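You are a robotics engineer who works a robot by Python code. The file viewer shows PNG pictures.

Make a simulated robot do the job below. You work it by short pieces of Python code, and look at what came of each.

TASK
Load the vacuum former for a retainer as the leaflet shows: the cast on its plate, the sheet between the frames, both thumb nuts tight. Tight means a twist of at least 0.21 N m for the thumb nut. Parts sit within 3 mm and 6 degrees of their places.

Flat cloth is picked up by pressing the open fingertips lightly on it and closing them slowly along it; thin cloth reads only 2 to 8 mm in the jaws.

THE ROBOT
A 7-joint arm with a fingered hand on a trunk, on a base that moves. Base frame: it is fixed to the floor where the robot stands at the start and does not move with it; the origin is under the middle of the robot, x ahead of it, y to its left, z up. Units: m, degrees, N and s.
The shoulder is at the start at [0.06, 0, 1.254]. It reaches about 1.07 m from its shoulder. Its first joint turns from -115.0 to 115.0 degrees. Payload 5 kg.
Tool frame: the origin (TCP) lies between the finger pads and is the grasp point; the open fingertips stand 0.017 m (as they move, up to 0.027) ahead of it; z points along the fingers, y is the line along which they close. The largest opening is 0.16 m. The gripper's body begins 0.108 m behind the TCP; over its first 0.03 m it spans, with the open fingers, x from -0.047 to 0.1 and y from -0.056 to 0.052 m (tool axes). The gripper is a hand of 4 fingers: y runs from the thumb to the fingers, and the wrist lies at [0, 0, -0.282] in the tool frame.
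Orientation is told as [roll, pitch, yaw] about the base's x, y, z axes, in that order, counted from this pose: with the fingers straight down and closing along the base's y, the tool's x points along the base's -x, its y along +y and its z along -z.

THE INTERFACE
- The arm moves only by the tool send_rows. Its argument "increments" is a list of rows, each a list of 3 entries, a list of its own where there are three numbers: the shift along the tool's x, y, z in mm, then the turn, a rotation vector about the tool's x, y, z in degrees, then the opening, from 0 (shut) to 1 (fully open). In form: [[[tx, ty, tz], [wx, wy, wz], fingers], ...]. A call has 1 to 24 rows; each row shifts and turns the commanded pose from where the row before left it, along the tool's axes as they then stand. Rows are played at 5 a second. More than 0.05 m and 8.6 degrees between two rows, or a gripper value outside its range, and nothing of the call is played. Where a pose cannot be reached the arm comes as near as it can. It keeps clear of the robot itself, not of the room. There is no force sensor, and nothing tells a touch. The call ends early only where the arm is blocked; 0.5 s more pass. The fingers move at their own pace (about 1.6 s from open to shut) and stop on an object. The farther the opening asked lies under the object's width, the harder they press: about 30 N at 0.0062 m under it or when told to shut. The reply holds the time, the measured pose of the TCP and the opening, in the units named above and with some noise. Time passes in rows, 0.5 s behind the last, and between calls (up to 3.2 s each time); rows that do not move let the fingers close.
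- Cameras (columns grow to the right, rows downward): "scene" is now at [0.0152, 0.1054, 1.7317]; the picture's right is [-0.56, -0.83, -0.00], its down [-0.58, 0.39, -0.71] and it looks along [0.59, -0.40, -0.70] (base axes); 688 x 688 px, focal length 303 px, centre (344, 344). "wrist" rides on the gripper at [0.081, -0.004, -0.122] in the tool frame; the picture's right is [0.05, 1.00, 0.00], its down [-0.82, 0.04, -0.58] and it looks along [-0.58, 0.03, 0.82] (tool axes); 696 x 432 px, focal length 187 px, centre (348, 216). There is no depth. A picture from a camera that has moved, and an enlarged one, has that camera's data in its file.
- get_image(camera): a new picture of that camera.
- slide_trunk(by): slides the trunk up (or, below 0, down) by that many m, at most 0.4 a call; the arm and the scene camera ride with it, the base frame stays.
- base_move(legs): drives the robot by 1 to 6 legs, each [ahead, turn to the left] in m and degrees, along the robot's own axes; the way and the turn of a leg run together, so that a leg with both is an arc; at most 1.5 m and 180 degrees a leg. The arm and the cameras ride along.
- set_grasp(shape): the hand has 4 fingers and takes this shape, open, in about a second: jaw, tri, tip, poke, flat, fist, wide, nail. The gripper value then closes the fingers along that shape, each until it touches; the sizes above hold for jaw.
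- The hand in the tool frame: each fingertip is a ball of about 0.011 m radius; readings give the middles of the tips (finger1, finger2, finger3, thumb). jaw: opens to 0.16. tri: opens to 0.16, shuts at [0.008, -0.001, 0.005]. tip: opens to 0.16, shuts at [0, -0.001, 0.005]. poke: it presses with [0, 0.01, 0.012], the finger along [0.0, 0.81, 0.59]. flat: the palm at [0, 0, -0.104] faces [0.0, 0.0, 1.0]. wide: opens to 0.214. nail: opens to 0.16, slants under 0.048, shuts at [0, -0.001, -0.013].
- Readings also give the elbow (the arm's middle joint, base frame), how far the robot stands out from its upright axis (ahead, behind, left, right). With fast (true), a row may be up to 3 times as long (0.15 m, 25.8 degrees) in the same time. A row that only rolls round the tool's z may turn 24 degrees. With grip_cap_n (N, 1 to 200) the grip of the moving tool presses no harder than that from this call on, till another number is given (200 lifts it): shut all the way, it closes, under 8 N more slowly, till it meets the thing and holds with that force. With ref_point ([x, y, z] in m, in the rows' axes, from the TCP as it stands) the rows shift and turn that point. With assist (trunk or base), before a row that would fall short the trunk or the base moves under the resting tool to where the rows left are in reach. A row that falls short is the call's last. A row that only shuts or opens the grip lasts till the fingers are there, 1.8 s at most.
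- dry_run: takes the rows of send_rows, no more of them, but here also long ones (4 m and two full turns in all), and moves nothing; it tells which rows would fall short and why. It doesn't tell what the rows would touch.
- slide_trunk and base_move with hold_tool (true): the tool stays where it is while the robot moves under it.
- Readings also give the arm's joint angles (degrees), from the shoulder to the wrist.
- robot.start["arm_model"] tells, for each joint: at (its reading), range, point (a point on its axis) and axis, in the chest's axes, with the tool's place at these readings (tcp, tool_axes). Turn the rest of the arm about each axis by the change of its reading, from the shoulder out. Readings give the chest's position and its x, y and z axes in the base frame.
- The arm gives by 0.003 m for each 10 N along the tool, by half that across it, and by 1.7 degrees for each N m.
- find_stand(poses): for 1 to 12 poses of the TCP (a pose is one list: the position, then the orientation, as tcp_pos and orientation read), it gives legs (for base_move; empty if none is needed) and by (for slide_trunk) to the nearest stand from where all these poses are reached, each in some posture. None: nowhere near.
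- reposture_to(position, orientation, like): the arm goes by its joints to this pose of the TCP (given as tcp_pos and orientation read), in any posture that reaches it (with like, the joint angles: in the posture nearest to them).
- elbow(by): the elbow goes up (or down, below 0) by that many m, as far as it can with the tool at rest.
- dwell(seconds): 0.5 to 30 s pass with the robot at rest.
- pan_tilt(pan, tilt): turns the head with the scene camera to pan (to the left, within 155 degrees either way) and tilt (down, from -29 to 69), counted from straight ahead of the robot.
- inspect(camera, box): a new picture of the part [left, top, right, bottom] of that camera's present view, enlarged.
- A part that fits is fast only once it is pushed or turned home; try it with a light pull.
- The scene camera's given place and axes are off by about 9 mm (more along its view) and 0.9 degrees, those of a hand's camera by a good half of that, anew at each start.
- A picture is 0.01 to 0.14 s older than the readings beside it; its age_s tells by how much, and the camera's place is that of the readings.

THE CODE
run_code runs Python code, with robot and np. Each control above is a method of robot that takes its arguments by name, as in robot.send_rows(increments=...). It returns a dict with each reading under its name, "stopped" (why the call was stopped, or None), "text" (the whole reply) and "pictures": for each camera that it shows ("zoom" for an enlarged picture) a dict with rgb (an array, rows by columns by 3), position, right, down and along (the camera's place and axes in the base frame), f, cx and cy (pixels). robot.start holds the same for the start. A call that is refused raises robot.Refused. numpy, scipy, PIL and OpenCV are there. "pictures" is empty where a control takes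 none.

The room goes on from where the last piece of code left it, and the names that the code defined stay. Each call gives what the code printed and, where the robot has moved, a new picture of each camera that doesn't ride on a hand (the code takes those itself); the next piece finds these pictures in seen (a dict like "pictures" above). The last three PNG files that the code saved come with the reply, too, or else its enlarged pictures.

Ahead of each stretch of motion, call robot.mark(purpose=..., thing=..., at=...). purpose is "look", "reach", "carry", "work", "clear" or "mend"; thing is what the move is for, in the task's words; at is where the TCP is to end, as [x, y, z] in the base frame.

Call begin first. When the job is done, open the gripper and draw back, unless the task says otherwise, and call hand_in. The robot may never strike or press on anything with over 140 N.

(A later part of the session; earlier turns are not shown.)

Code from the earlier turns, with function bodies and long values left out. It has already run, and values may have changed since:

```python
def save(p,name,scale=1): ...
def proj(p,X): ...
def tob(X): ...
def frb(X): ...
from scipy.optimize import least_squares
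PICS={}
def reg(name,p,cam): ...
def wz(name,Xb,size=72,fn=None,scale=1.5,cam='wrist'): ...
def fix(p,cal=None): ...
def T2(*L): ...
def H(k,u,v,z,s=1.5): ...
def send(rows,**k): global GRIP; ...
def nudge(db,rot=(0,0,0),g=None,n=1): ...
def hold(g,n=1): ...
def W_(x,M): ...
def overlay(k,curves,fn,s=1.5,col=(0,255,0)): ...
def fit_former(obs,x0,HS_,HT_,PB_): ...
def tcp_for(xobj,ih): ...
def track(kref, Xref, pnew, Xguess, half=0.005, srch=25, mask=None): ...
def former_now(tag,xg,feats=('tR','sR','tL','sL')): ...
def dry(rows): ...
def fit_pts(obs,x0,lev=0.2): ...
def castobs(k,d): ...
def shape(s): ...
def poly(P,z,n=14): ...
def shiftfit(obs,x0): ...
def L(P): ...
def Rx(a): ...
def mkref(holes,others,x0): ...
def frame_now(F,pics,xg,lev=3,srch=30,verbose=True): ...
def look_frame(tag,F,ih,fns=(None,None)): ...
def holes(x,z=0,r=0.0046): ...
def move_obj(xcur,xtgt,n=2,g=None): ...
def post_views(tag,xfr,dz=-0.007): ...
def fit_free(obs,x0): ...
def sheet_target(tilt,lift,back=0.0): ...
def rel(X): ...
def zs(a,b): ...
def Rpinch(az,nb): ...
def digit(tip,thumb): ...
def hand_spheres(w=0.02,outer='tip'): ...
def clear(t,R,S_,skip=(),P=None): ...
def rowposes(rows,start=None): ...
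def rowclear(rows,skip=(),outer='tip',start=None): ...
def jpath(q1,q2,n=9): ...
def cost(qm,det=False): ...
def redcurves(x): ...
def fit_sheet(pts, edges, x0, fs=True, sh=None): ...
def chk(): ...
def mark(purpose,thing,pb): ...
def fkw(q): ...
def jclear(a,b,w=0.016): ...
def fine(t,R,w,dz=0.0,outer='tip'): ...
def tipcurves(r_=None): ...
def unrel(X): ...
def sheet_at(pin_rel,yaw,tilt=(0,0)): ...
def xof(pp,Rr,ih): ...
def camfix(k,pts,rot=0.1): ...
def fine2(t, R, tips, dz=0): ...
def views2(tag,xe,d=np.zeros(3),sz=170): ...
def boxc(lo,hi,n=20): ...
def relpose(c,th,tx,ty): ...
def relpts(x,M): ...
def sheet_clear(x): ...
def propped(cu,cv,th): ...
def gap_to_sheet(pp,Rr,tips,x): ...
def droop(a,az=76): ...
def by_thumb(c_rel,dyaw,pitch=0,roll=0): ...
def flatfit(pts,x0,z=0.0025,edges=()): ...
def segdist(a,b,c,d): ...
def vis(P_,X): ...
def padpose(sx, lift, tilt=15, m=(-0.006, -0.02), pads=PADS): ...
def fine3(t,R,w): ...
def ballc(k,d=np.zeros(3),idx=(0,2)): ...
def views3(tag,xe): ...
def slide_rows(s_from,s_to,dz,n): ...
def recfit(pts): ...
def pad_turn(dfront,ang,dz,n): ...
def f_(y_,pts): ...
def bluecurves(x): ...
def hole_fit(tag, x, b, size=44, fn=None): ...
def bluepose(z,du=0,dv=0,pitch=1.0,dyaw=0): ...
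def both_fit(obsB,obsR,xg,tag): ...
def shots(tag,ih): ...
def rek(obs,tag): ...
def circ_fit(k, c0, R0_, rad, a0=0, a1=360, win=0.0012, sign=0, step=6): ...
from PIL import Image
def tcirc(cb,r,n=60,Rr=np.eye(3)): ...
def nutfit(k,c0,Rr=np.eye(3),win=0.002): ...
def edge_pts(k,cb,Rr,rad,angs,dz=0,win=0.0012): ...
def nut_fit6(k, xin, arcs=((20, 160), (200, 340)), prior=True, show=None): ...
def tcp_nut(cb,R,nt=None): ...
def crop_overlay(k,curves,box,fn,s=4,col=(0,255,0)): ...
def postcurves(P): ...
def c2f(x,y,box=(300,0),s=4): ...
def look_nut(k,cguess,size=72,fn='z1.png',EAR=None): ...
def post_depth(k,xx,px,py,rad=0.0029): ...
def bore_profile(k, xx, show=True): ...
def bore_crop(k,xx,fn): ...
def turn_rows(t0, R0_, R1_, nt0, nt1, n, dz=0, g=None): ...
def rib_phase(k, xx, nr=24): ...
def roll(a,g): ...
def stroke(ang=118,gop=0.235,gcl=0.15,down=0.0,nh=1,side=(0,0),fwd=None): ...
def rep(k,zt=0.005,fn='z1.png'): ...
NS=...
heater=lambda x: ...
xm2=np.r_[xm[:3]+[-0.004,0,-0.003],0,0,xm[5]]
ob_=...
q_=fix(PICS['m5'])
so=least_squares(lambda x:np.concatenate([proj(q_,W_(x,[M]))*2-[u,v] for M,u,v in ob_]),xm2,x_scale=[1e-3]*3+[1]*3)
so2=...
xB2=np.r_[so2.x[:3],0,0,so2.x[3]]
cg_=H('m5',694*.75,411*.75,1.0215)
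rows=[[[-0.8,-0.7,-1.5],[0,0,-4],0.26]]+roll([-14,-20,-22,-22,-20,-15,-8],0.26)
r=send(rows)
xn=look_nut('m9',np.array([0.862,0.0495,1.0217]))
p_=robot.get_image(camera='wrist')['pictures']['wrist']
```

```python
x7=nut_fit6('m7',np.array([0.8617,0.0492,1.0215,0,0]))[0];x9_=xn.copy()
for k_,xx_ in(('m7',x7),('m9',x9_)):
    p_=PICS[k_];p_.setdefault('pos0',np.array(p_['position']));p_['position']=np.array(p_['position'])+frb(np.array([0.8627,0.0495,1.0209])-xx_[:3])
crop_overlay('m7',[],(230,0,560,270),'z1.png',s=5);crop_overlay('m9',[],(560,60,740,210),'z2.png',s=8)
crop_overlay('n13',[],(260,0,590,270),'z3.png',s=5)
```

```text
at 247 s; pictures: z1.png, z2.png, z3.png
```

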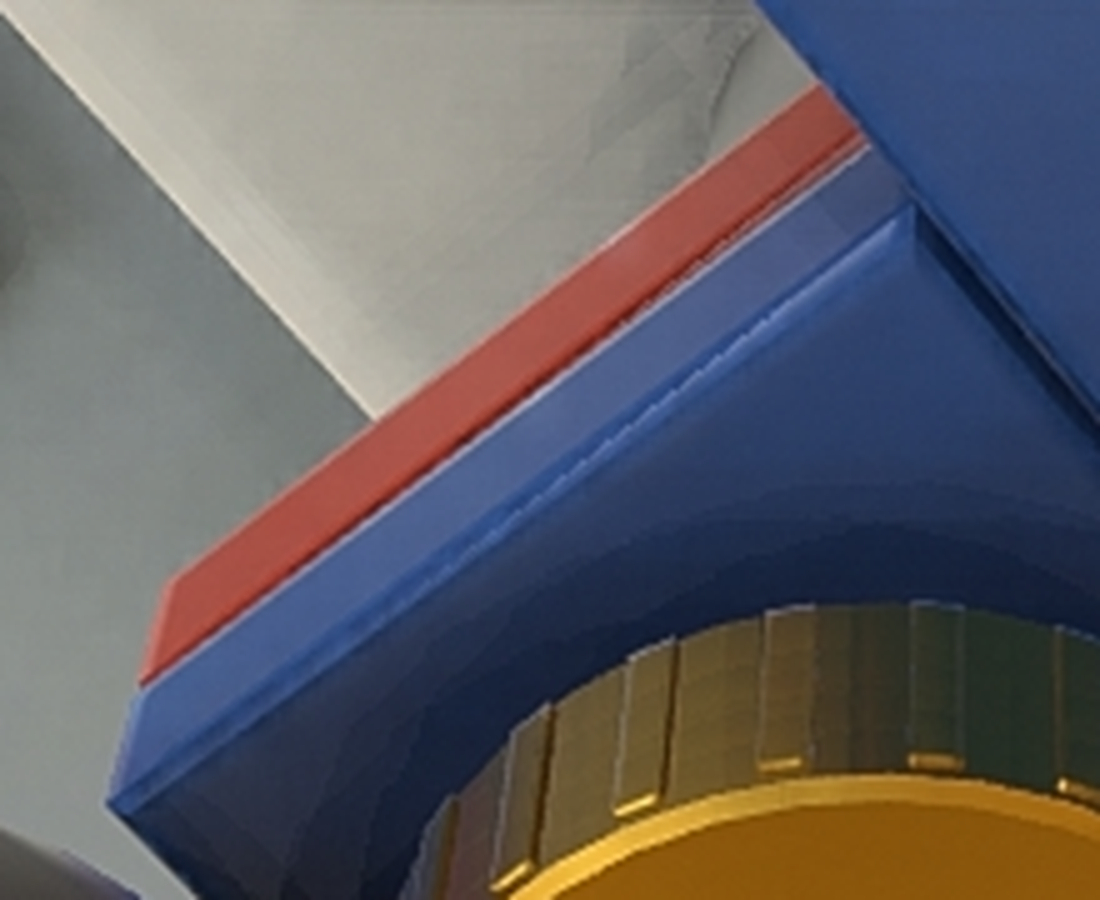

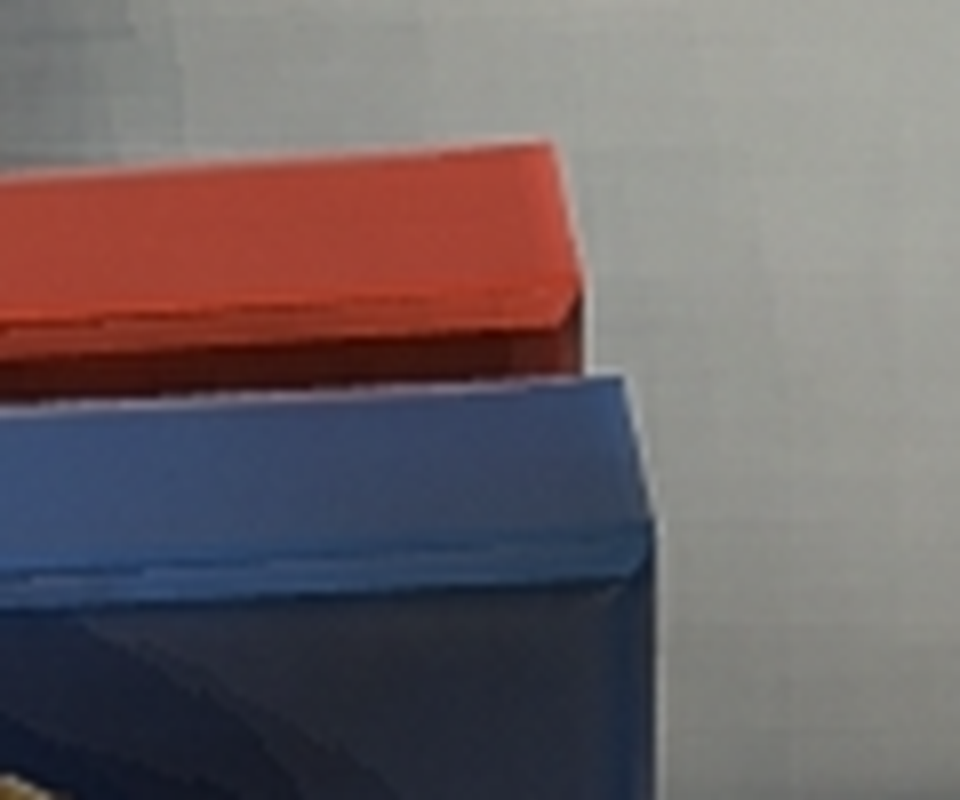

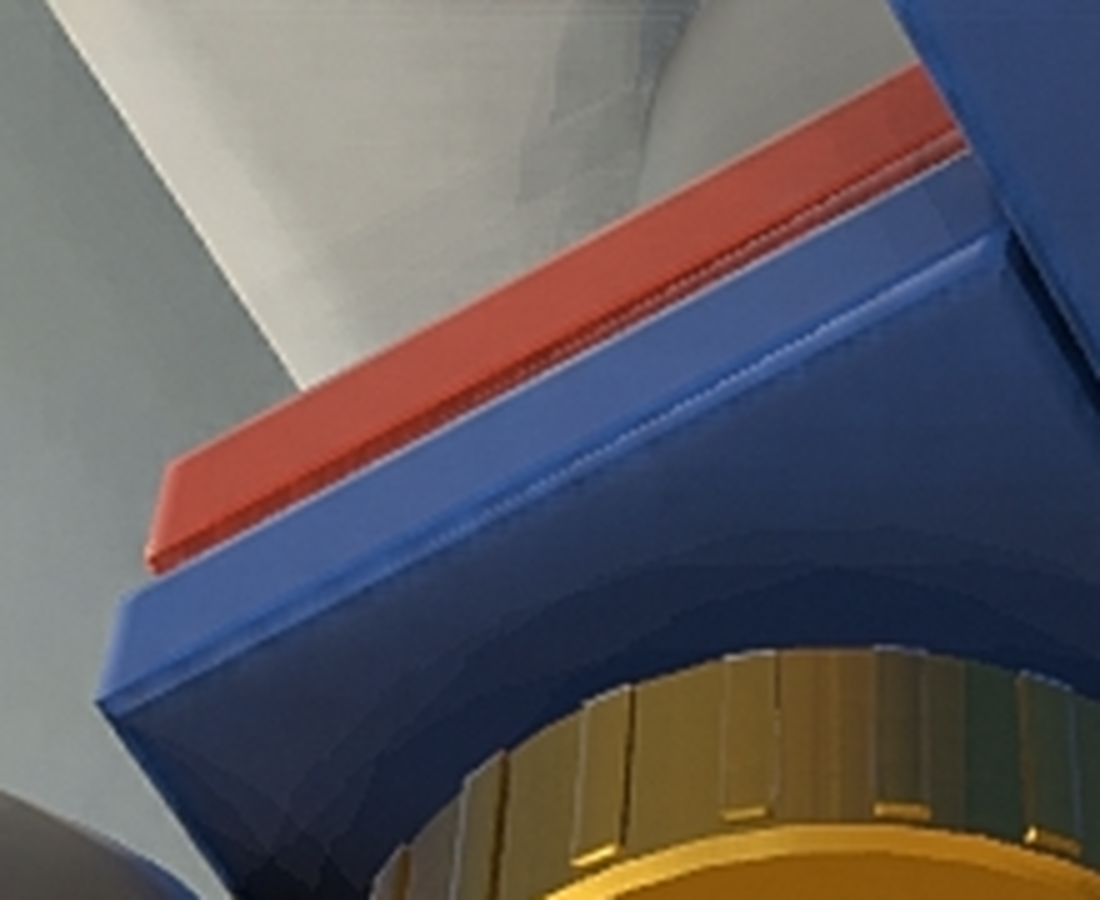

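```python
for nm_,a_,b_ in(('blue top',(262.5,240.9),(682.3,159.4)),('blue bot',(269.4,210),(676.3,130.5)),('red bot',(279.9,175.2),(662.8,86.6))):
    print('now',nm_,T2(('m7',*a_),('m9',*b_)))
for k_,c0_ in(('n13',[0.881,0.0685,1.0261]),('n14',[0.881,0.0671,1.0274])):
    xx_=nut_fit6(k_,np.r_[c0_,0,0])[0];p_=PICS[k_];p_['position']=np.array(p_['position'])+frb(np.array([0.8802,0.0679,1.0254])-xx_[:3])
crop_overlay('n14',[],(570,45,750,195),'z2.png',s=8)
for nm_,a_,b_ in(('blue top',(288.9,210.9),(700,138)),('blue bot',(295.5,180.6),(695,104)),('red bot',(309.6,139.2),(685,70))):
    print('before',nm_,T2(('n13',*a_),('n14',*b_)))
wz('m12',tob(W_(xB2,[[0,0.0,-0.005]]))[0],size=100,fn='z1.png')
```

```text
now blue top (array([0.8467, 0.0326, 1.0049]), [0.0, 0.0])
now blue bot (array([0.8466, 0.0325, 0.9984]), [0.0, 0.0])
now red bot (array([0.8472, 0.032 , 0.9888]), [0.0, 0.0])
before blue top (array([0.8624, 0.0535, 1.0056]), [0.1, 0.1])
before blue bot (array([0.8624, 0.0532, 0.9986]), [0.1, 0.1])
before red bot (array([0.8625, 0.0537, 0.9891]), [0.0, 0.0])
at 247 s; pictures: z2.png, z1.png
```

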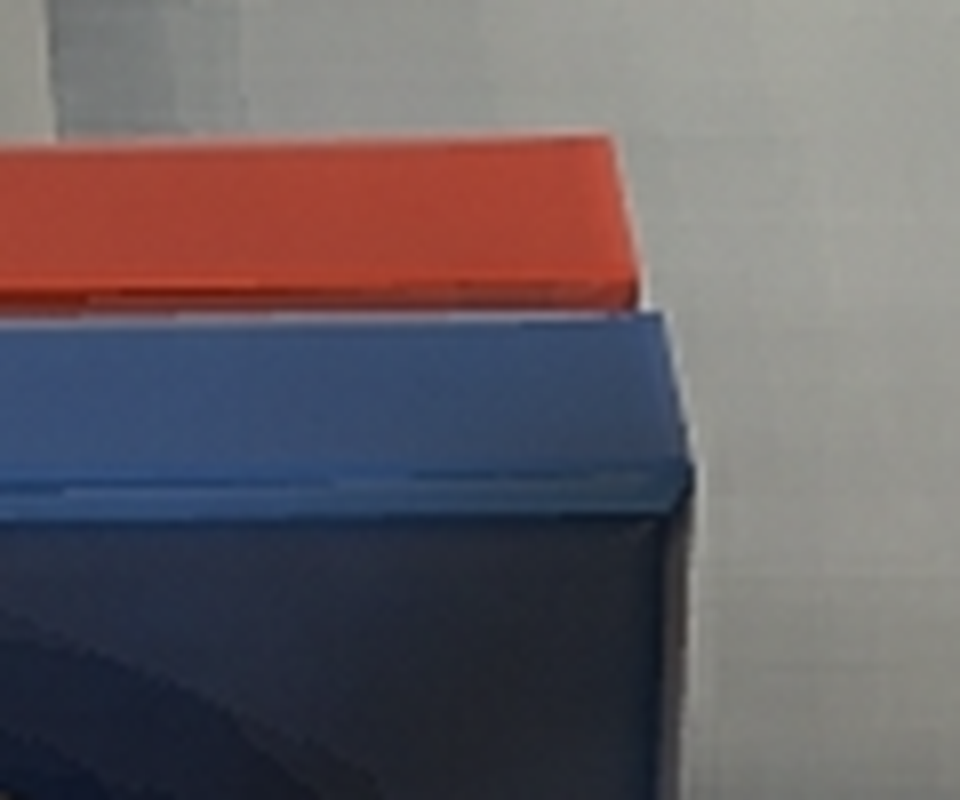

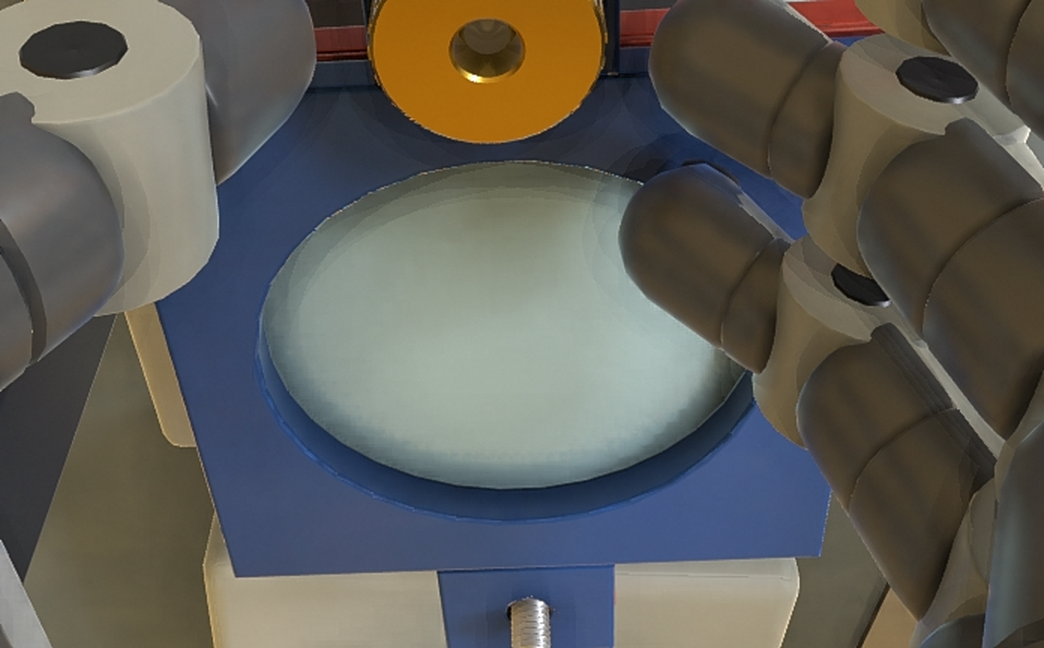

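```python
W6=np.array([.14,.19,.2,.2,.17,.10])
def fwd_rows(ang=112,g=0.15): return hold(g,1)+roll(ang*W6,g)
def back_rows(ang=112,g=0.25,d=(0,0,0)): return [[list(d),[0,0,0],g]]+roll(-ang*W6,g)
def rep(k,c,fn='z1.png'):
    xx_=look_nut(k,np.array(c),fn=fn);print('  ',NS,[float(a) for a in rib_phase(k,xx_)],[(float(a),float(b)) for a,b in bore_profile(k,xx_) if abs(b)>0.035]);return xx_
r=send(fwd_rows());NS+=1
xn=rep('m13',[0.8627,0.0495,1.0212])
p_=robot.get_image(camera='wrist')['pictures']['wrist'];reg('m14',p_,'w');overlay('m14',bluecurves(xB2)+heater(xB2),'z2.png',s=2)
```

```text
t 249.7 tcp_b [0.8639 0.048  1.0312] ori [0.2, 0.2, -41.4] w 0.0244 q [-37.2, 58.2, -55.8, 67.5, -106.5, -91.1, 116.3] elb [0.49 0.16 1.38] chz 1.1941 stop None
 actual [0.8632 0.0496 1.0308] [  0.2    0.25 -20.13] tips [[0.0307, 0.0225, 0.0063], [0.001, 0.0248, 0.007], [-0.0299, 0.0202, 0.007], [-0.0004, -0.0249, 0.0038]]
m13 nut [0.8634 0.0506 1.0221 0.7675 0.7022] 0.041 in tool [0.0001 0.001  0.0087]
   13 [10.0, 0.0048] [(-2.3, -0.139), (0.5, -0.07), (2.8, 0.145), (9.9, -0.055)]
at 250 s; pictures: scene, z1.png, z2.png
```

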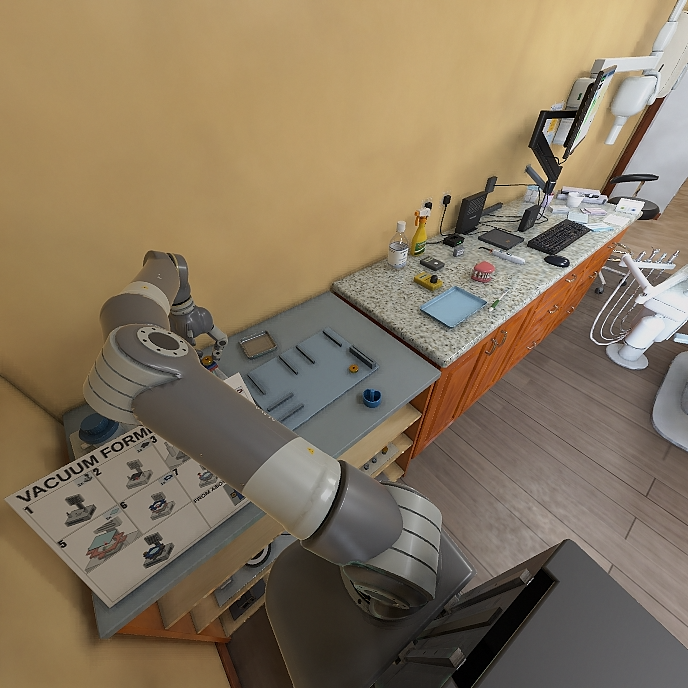

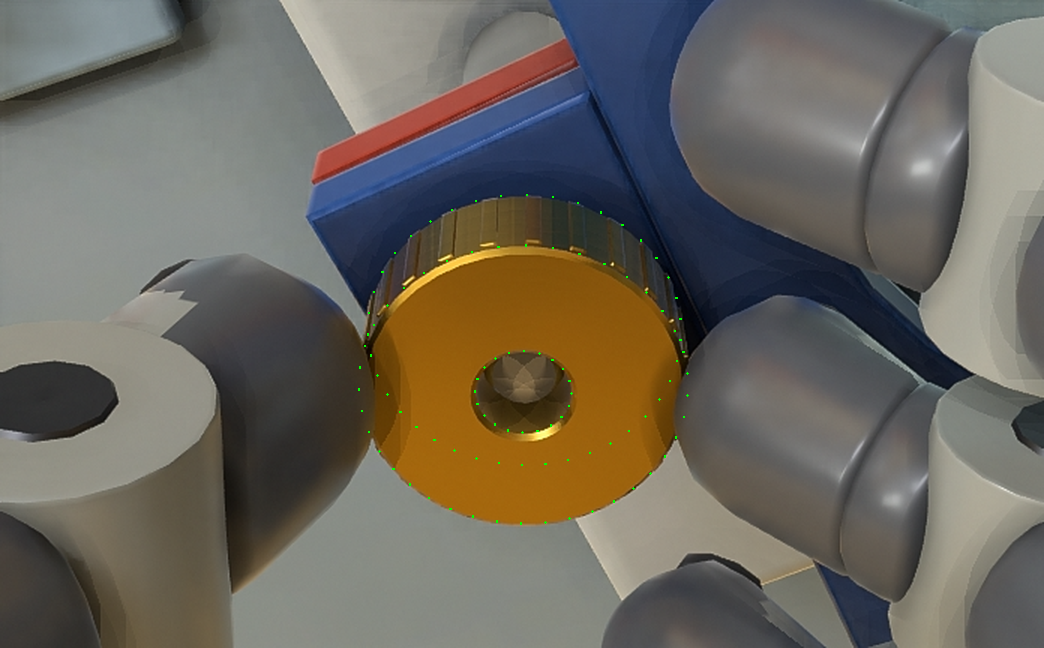

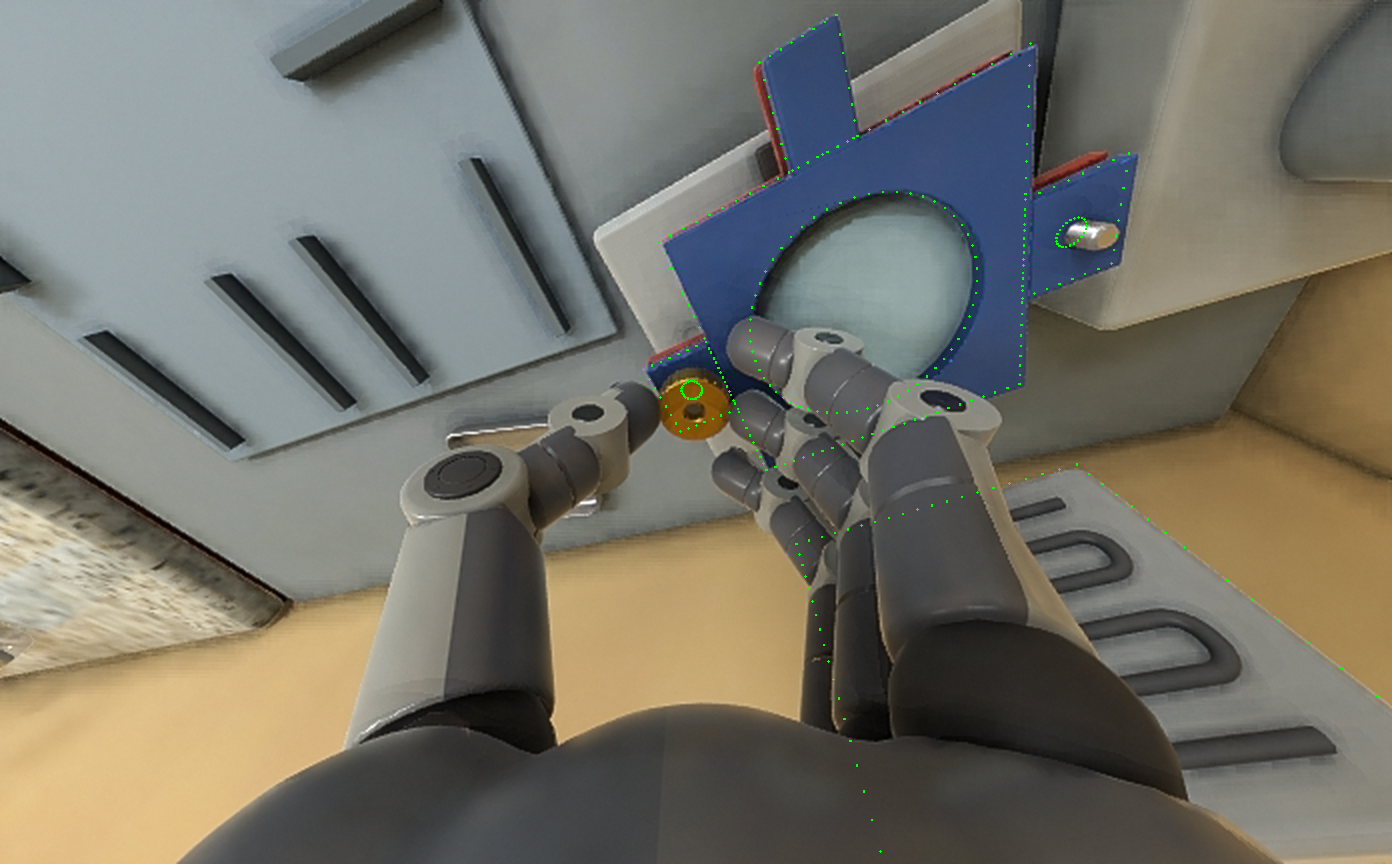

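```python
def depth(k,xx):
    pr_=[(b,a) for a,b in bore_profile(k,xx) if b>0.05 and -1<a<6.5];return float(max(pr_)[1]) if pr_ else None
dprev=2.8;cn_=np.array([0.8632,0.0498,1.0218])
for i_ in range(4):
    r=send(back_rows()+fwd_rows());NS+=1
    off_=np.linalg.norm(tob(r['tcp_pos'])[:2]-[0.8635,0.0485])
    xn=rep('m15',cn_);cn_=xn[:3].copy();d_now=depth('m15',xn);print('  d',d_now,'off',round(off_*1e3,1))
    if off_>0.003 or r['stopped'] or d_now is None or dprev-d_now<0.15: break
    dprev=d_now
bore_crop('m15',xn,'z3.png')
p_=robot.get_image(camera='wrist')['pictures']['wrist'];reg('m16',p_,'w');overlay('m16',bluecurves(xB2)+heater(xB2),'z2.png',s=2)
```

```text
t 254.7 tcp_b [0.8643 0.0479 1.0303] ori [0.0, 0.0, -41.2] w 0.0264 q [-37.3, 58.2, -55.9, 67.4, -106.4, -91.0, 116.2] elb [0.49 0.16 1.38] chz 1.1941 stop None
 actual [0.8633 0.0485 1.0307] [  0.05   0.09 -19.95] tips [[0.0296, 0.0241, 0.0062], [0.0002, 0.024, 0.0056], [-0.0294, 0.0211, 0.0058], [-0.0004, -0.0249, 0.0038]]
m15 nut [0.8625 0.0492 1.0215 0.7112 0.746 ] 0.049 in tool [0.0009 0.0004 0.0092]
   14 [7.3, 0.0032] [(-2.4, -0.142), (0.2, -0.069), (2.7, 0.139), (9.6, -0.051)]
  d 2.7 off 1.0
at 255 s; pictures: scene, z1.png, z3.png, z2.png
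```

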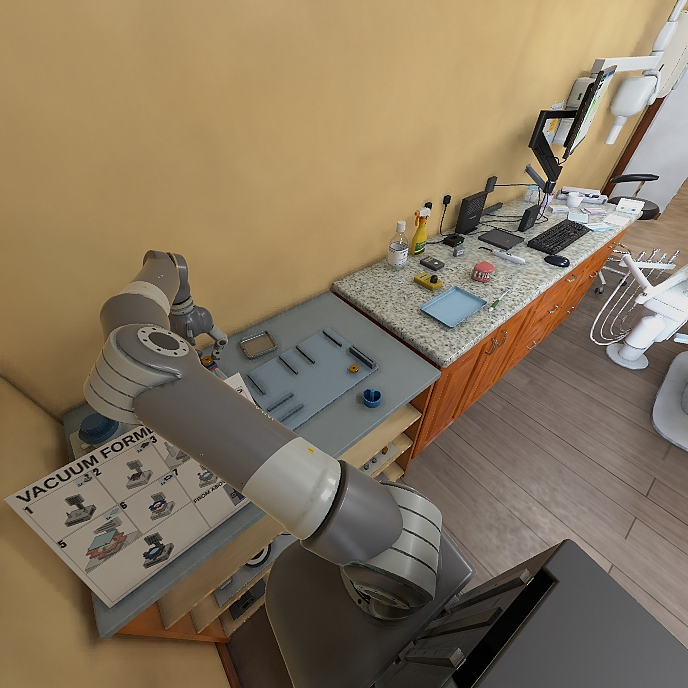

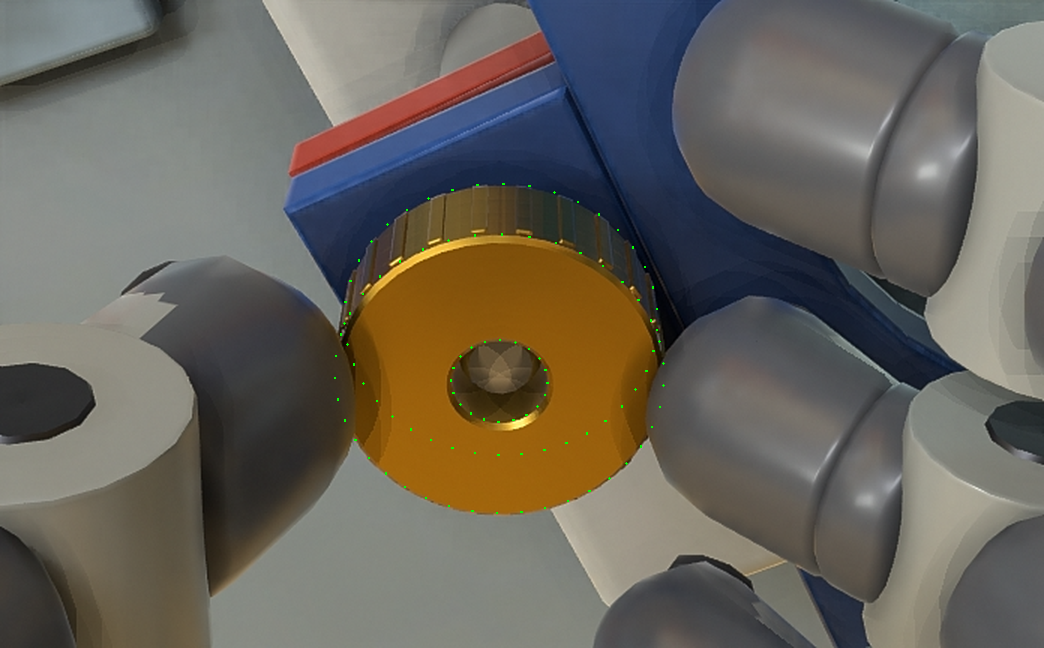

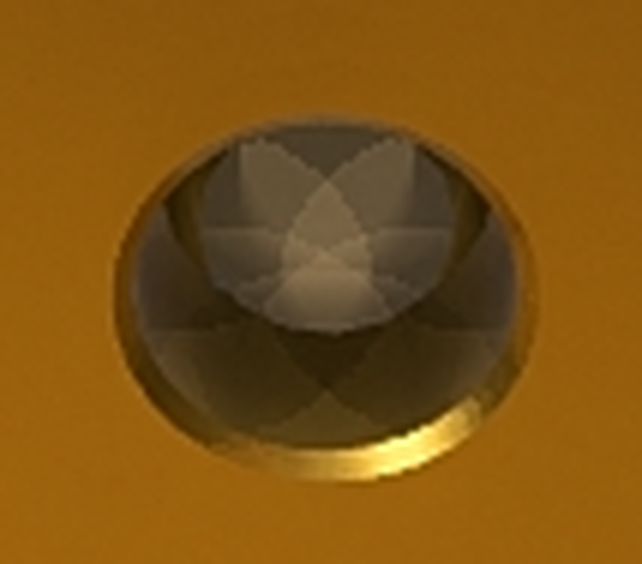

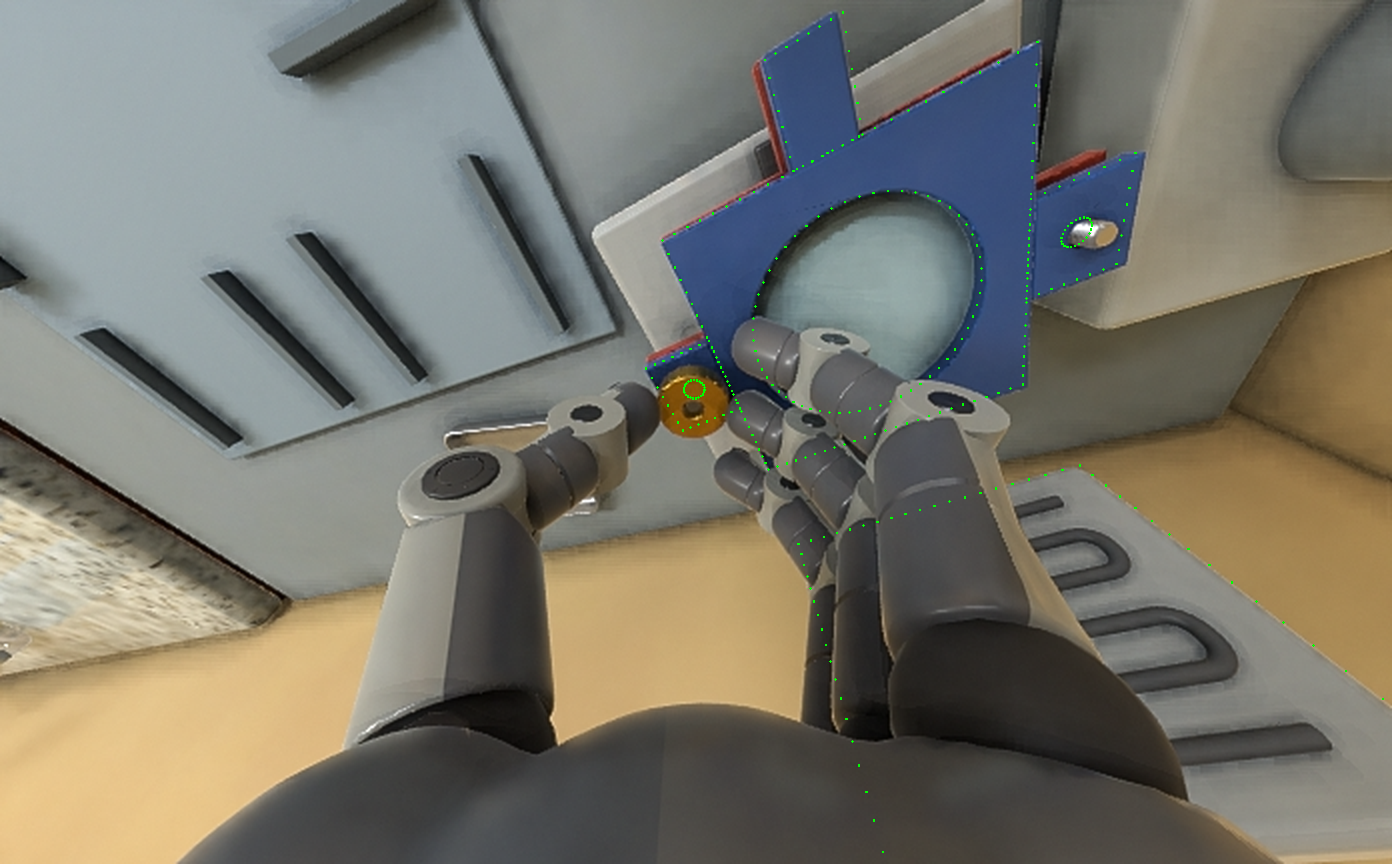

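```python
postL2=tob(W_(xB2,[[0,0.074,0.0132]]))[0];postR2=tob(W_(xB2,[[0,-0.074,0.0132]]))[0];print(postL2,postR2)
wz('m17',postL2-[0,0,0.01],size=90,fn='z1.png')
p_=robot.inspect(camera='scene',box=[180,335,238,393])['pictures']['zoom'];reg('m17s',p_,'s');save(p_,'z3.png',1.5)
a_=Image.fromarray(PICS['m14']['rgb']).crop((480,0,600,160)).resize((720,960),Image.LANCZOS);b_=Image.fromarray(PICS['m16']['rgb']).crop((480,0,600,160)).resize((720,960),Image.LANCZOS);c_=Image.new('RGB',(1440,960));c_.paste(a_,(0,0));c_.paste(b_,(720,0));c_.save('z2.png')
```

```text
[0.842  0.1962 1.0182] [0.8628 0.0497 1.0182]
at 255 s; pictures: z1.png, z3.png, z2.png
```

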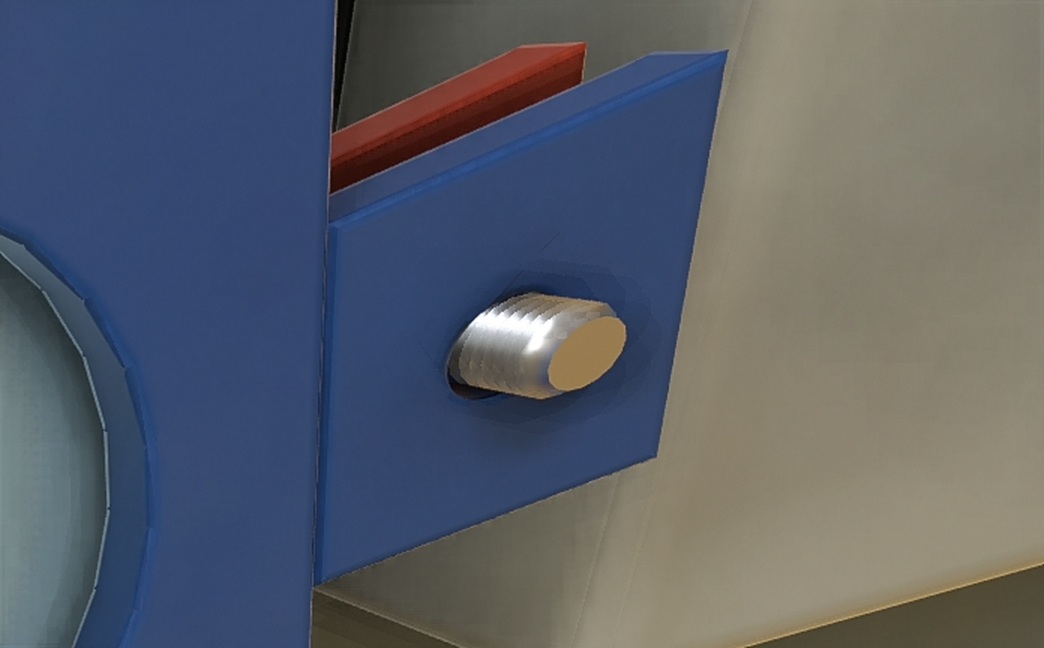

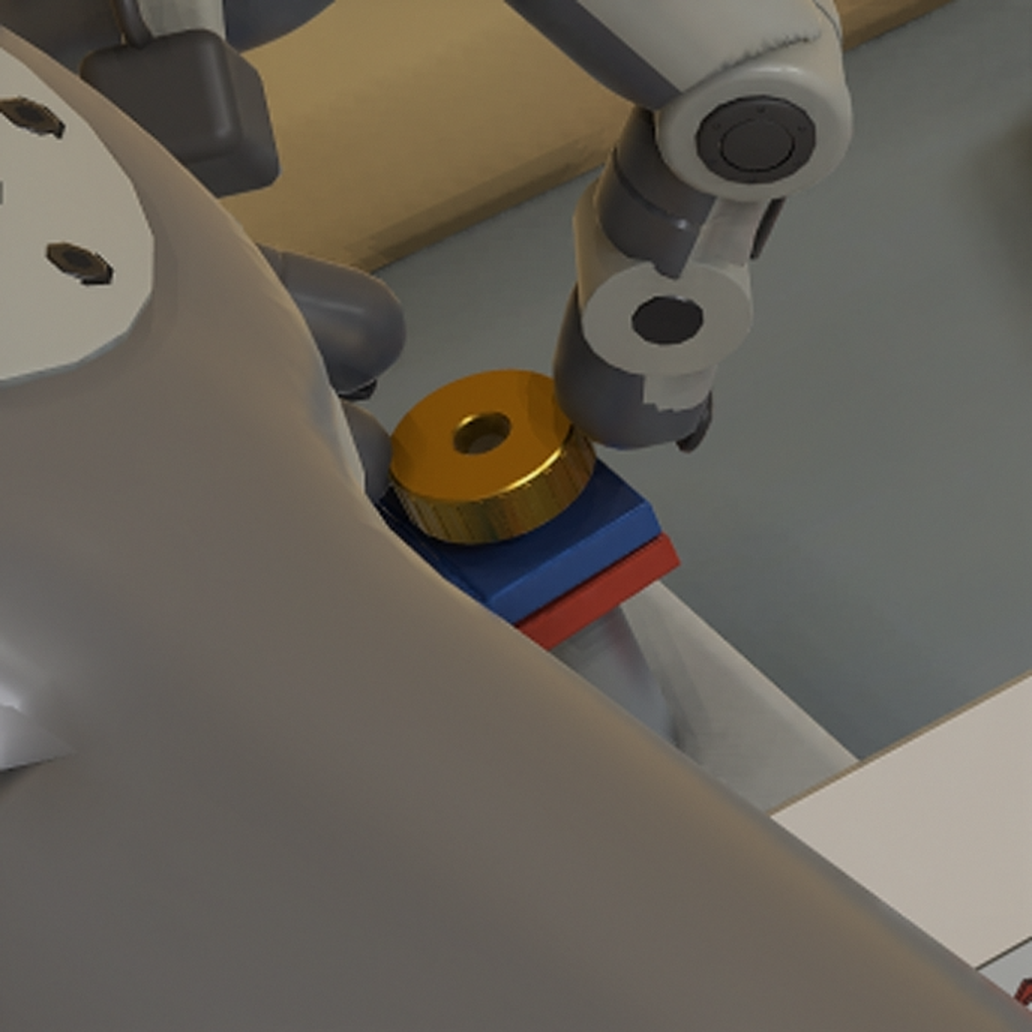

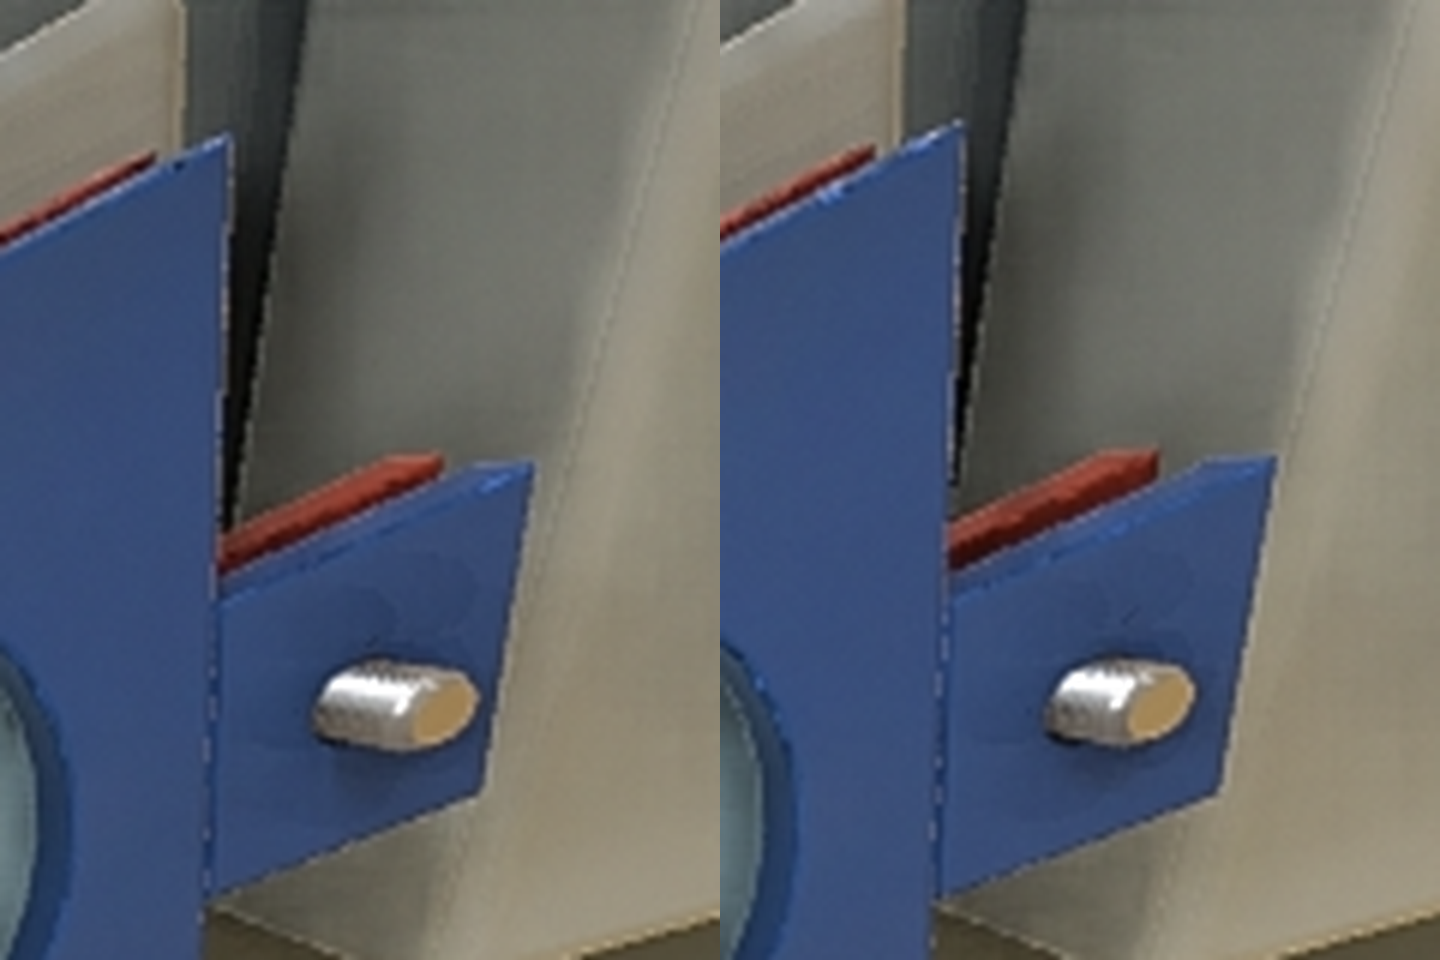

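```python
mark('work','thumb nut',[0.8635,0.0485,1.0303])
r=send(roll(-115*W6,0.15))
xn=rep('m18',cn_);print(depth('m18',xn))
wz('m19',postL2-[0,0,0.01],size=72,fn='z2.png')
wz('m19b',tob(W_(xB2,[[0,0.0,-0.005]]))[0],size=100,fn='z3.png')
```

```text
t 256.5 tcp_b [0.8634 0.0477 1.0295] ori [0.2, 0.1, 73.8] w 0.0253 q [-31.0, 52.4, -40.8, 67.5, -122.3, -84.8, 4.9] elb [0.49 0.12 1.4 ] chz 1.1944 stop None
 actual [0.8634 0.0472 1.0311] [ 0.24  0.   94.94] tips [[0.03, 0.024, 0.0073], [-0.0002, 0.0237, 0.0061], [-0.0302, 0.0228, 0.0061], [0.0002, -0.0268, 0.0034]]
m18 nut [ 0.863   0.0484  1.0218 -0.0029  0.1032] 0.045 in tool [-0.0013  0.0002  0.0093]
   14 [5.0, 0.0011] [(-2.4, -0.134), (0.3, -0.064), (2.6, 0.148), (9.4, -0.055)]
2.6
at 256 s; pictures: scene, z1.png, z2.png, z3.png
```

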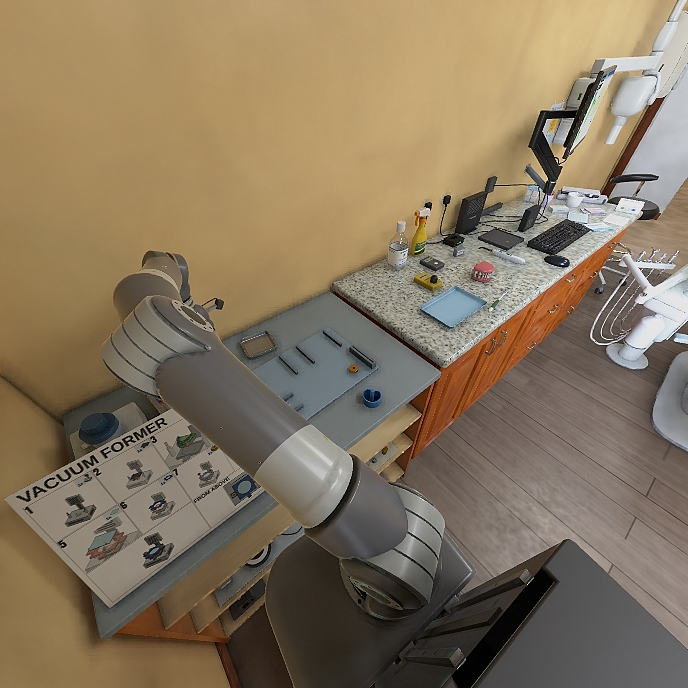

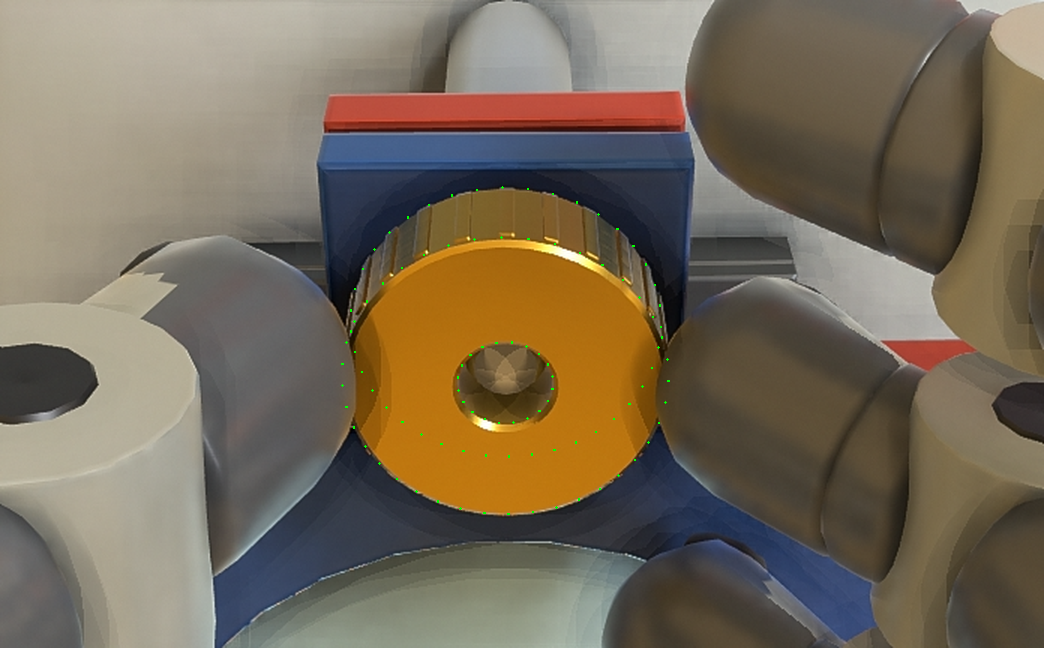

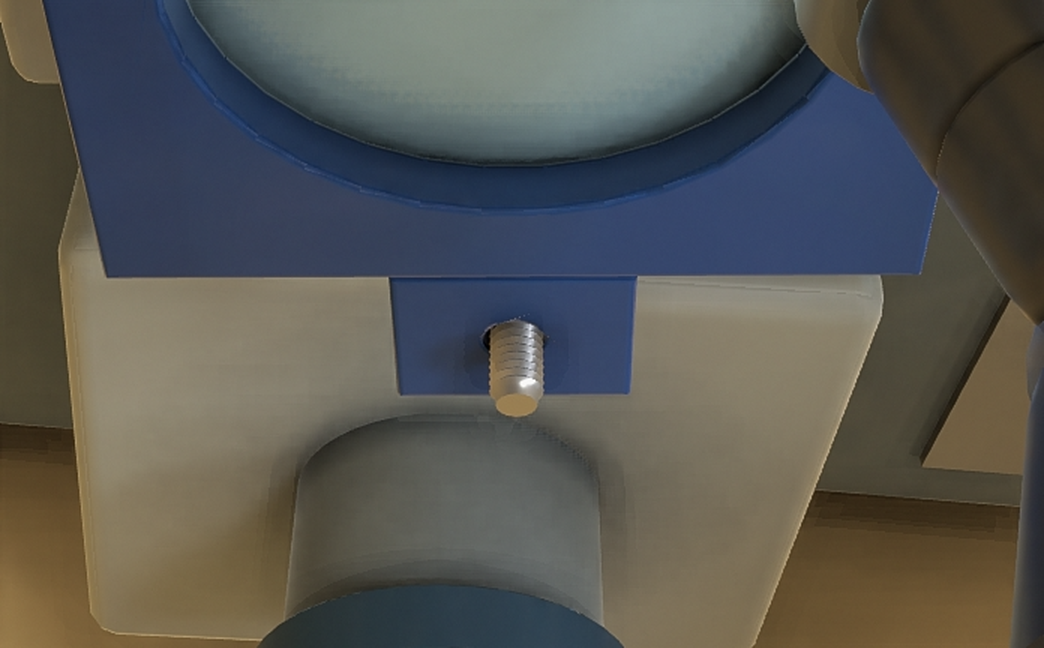

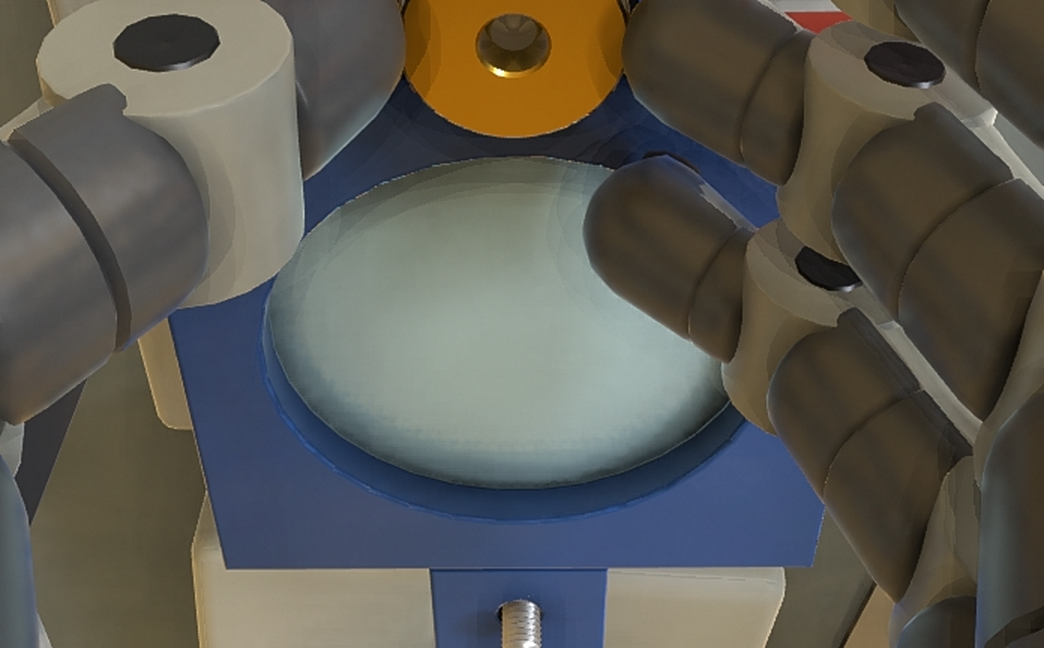

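```python
def post_h(k,top,base,ztop=1.0185,rr=0.004):
    q_=fix(PICS[k]);camb=tob(q_['position']);T=H(k,*top,ztop);dv=camb[:2]-T[:2];dv/=np.linalg.norm(dv)
    D_=H(k,*base,1.0)-camb;s_=((T[:2]+rr*dv-camb[:2])@dv)/(D_[:2]@dv);return T,round((ztop-(camb+s_*D_)[2])*1e3,2)
print('m19',post_h('m19',(516,405),(516,320)))
print('m17',post_h('m17',(588,353),(450,362)))
print('m3',post_h('m3',(661,316),(514,338),ztop=1.0215))
crop_overlay('m19',[],(440,290,590,440),'z1.png',s=9)
crop_overlay('m12',[],(380,420,680,648),'z2.png',s=5)
crop_overlay('m19b',[],(380,420,680,648),'z3.png',s=5)
```

```text
m19 (array([0.8415, 0.1955, 1.0185]), np.float64(10.93))
m17 (array([0.8406, 0.1946, 1.0185]), np.float64(8.48))
m3 (array([0.8473, 0.1953, 1.0215]), np.float64(11.74))
at 256 s; pictures: z1.png, z2.png, z3.png
```

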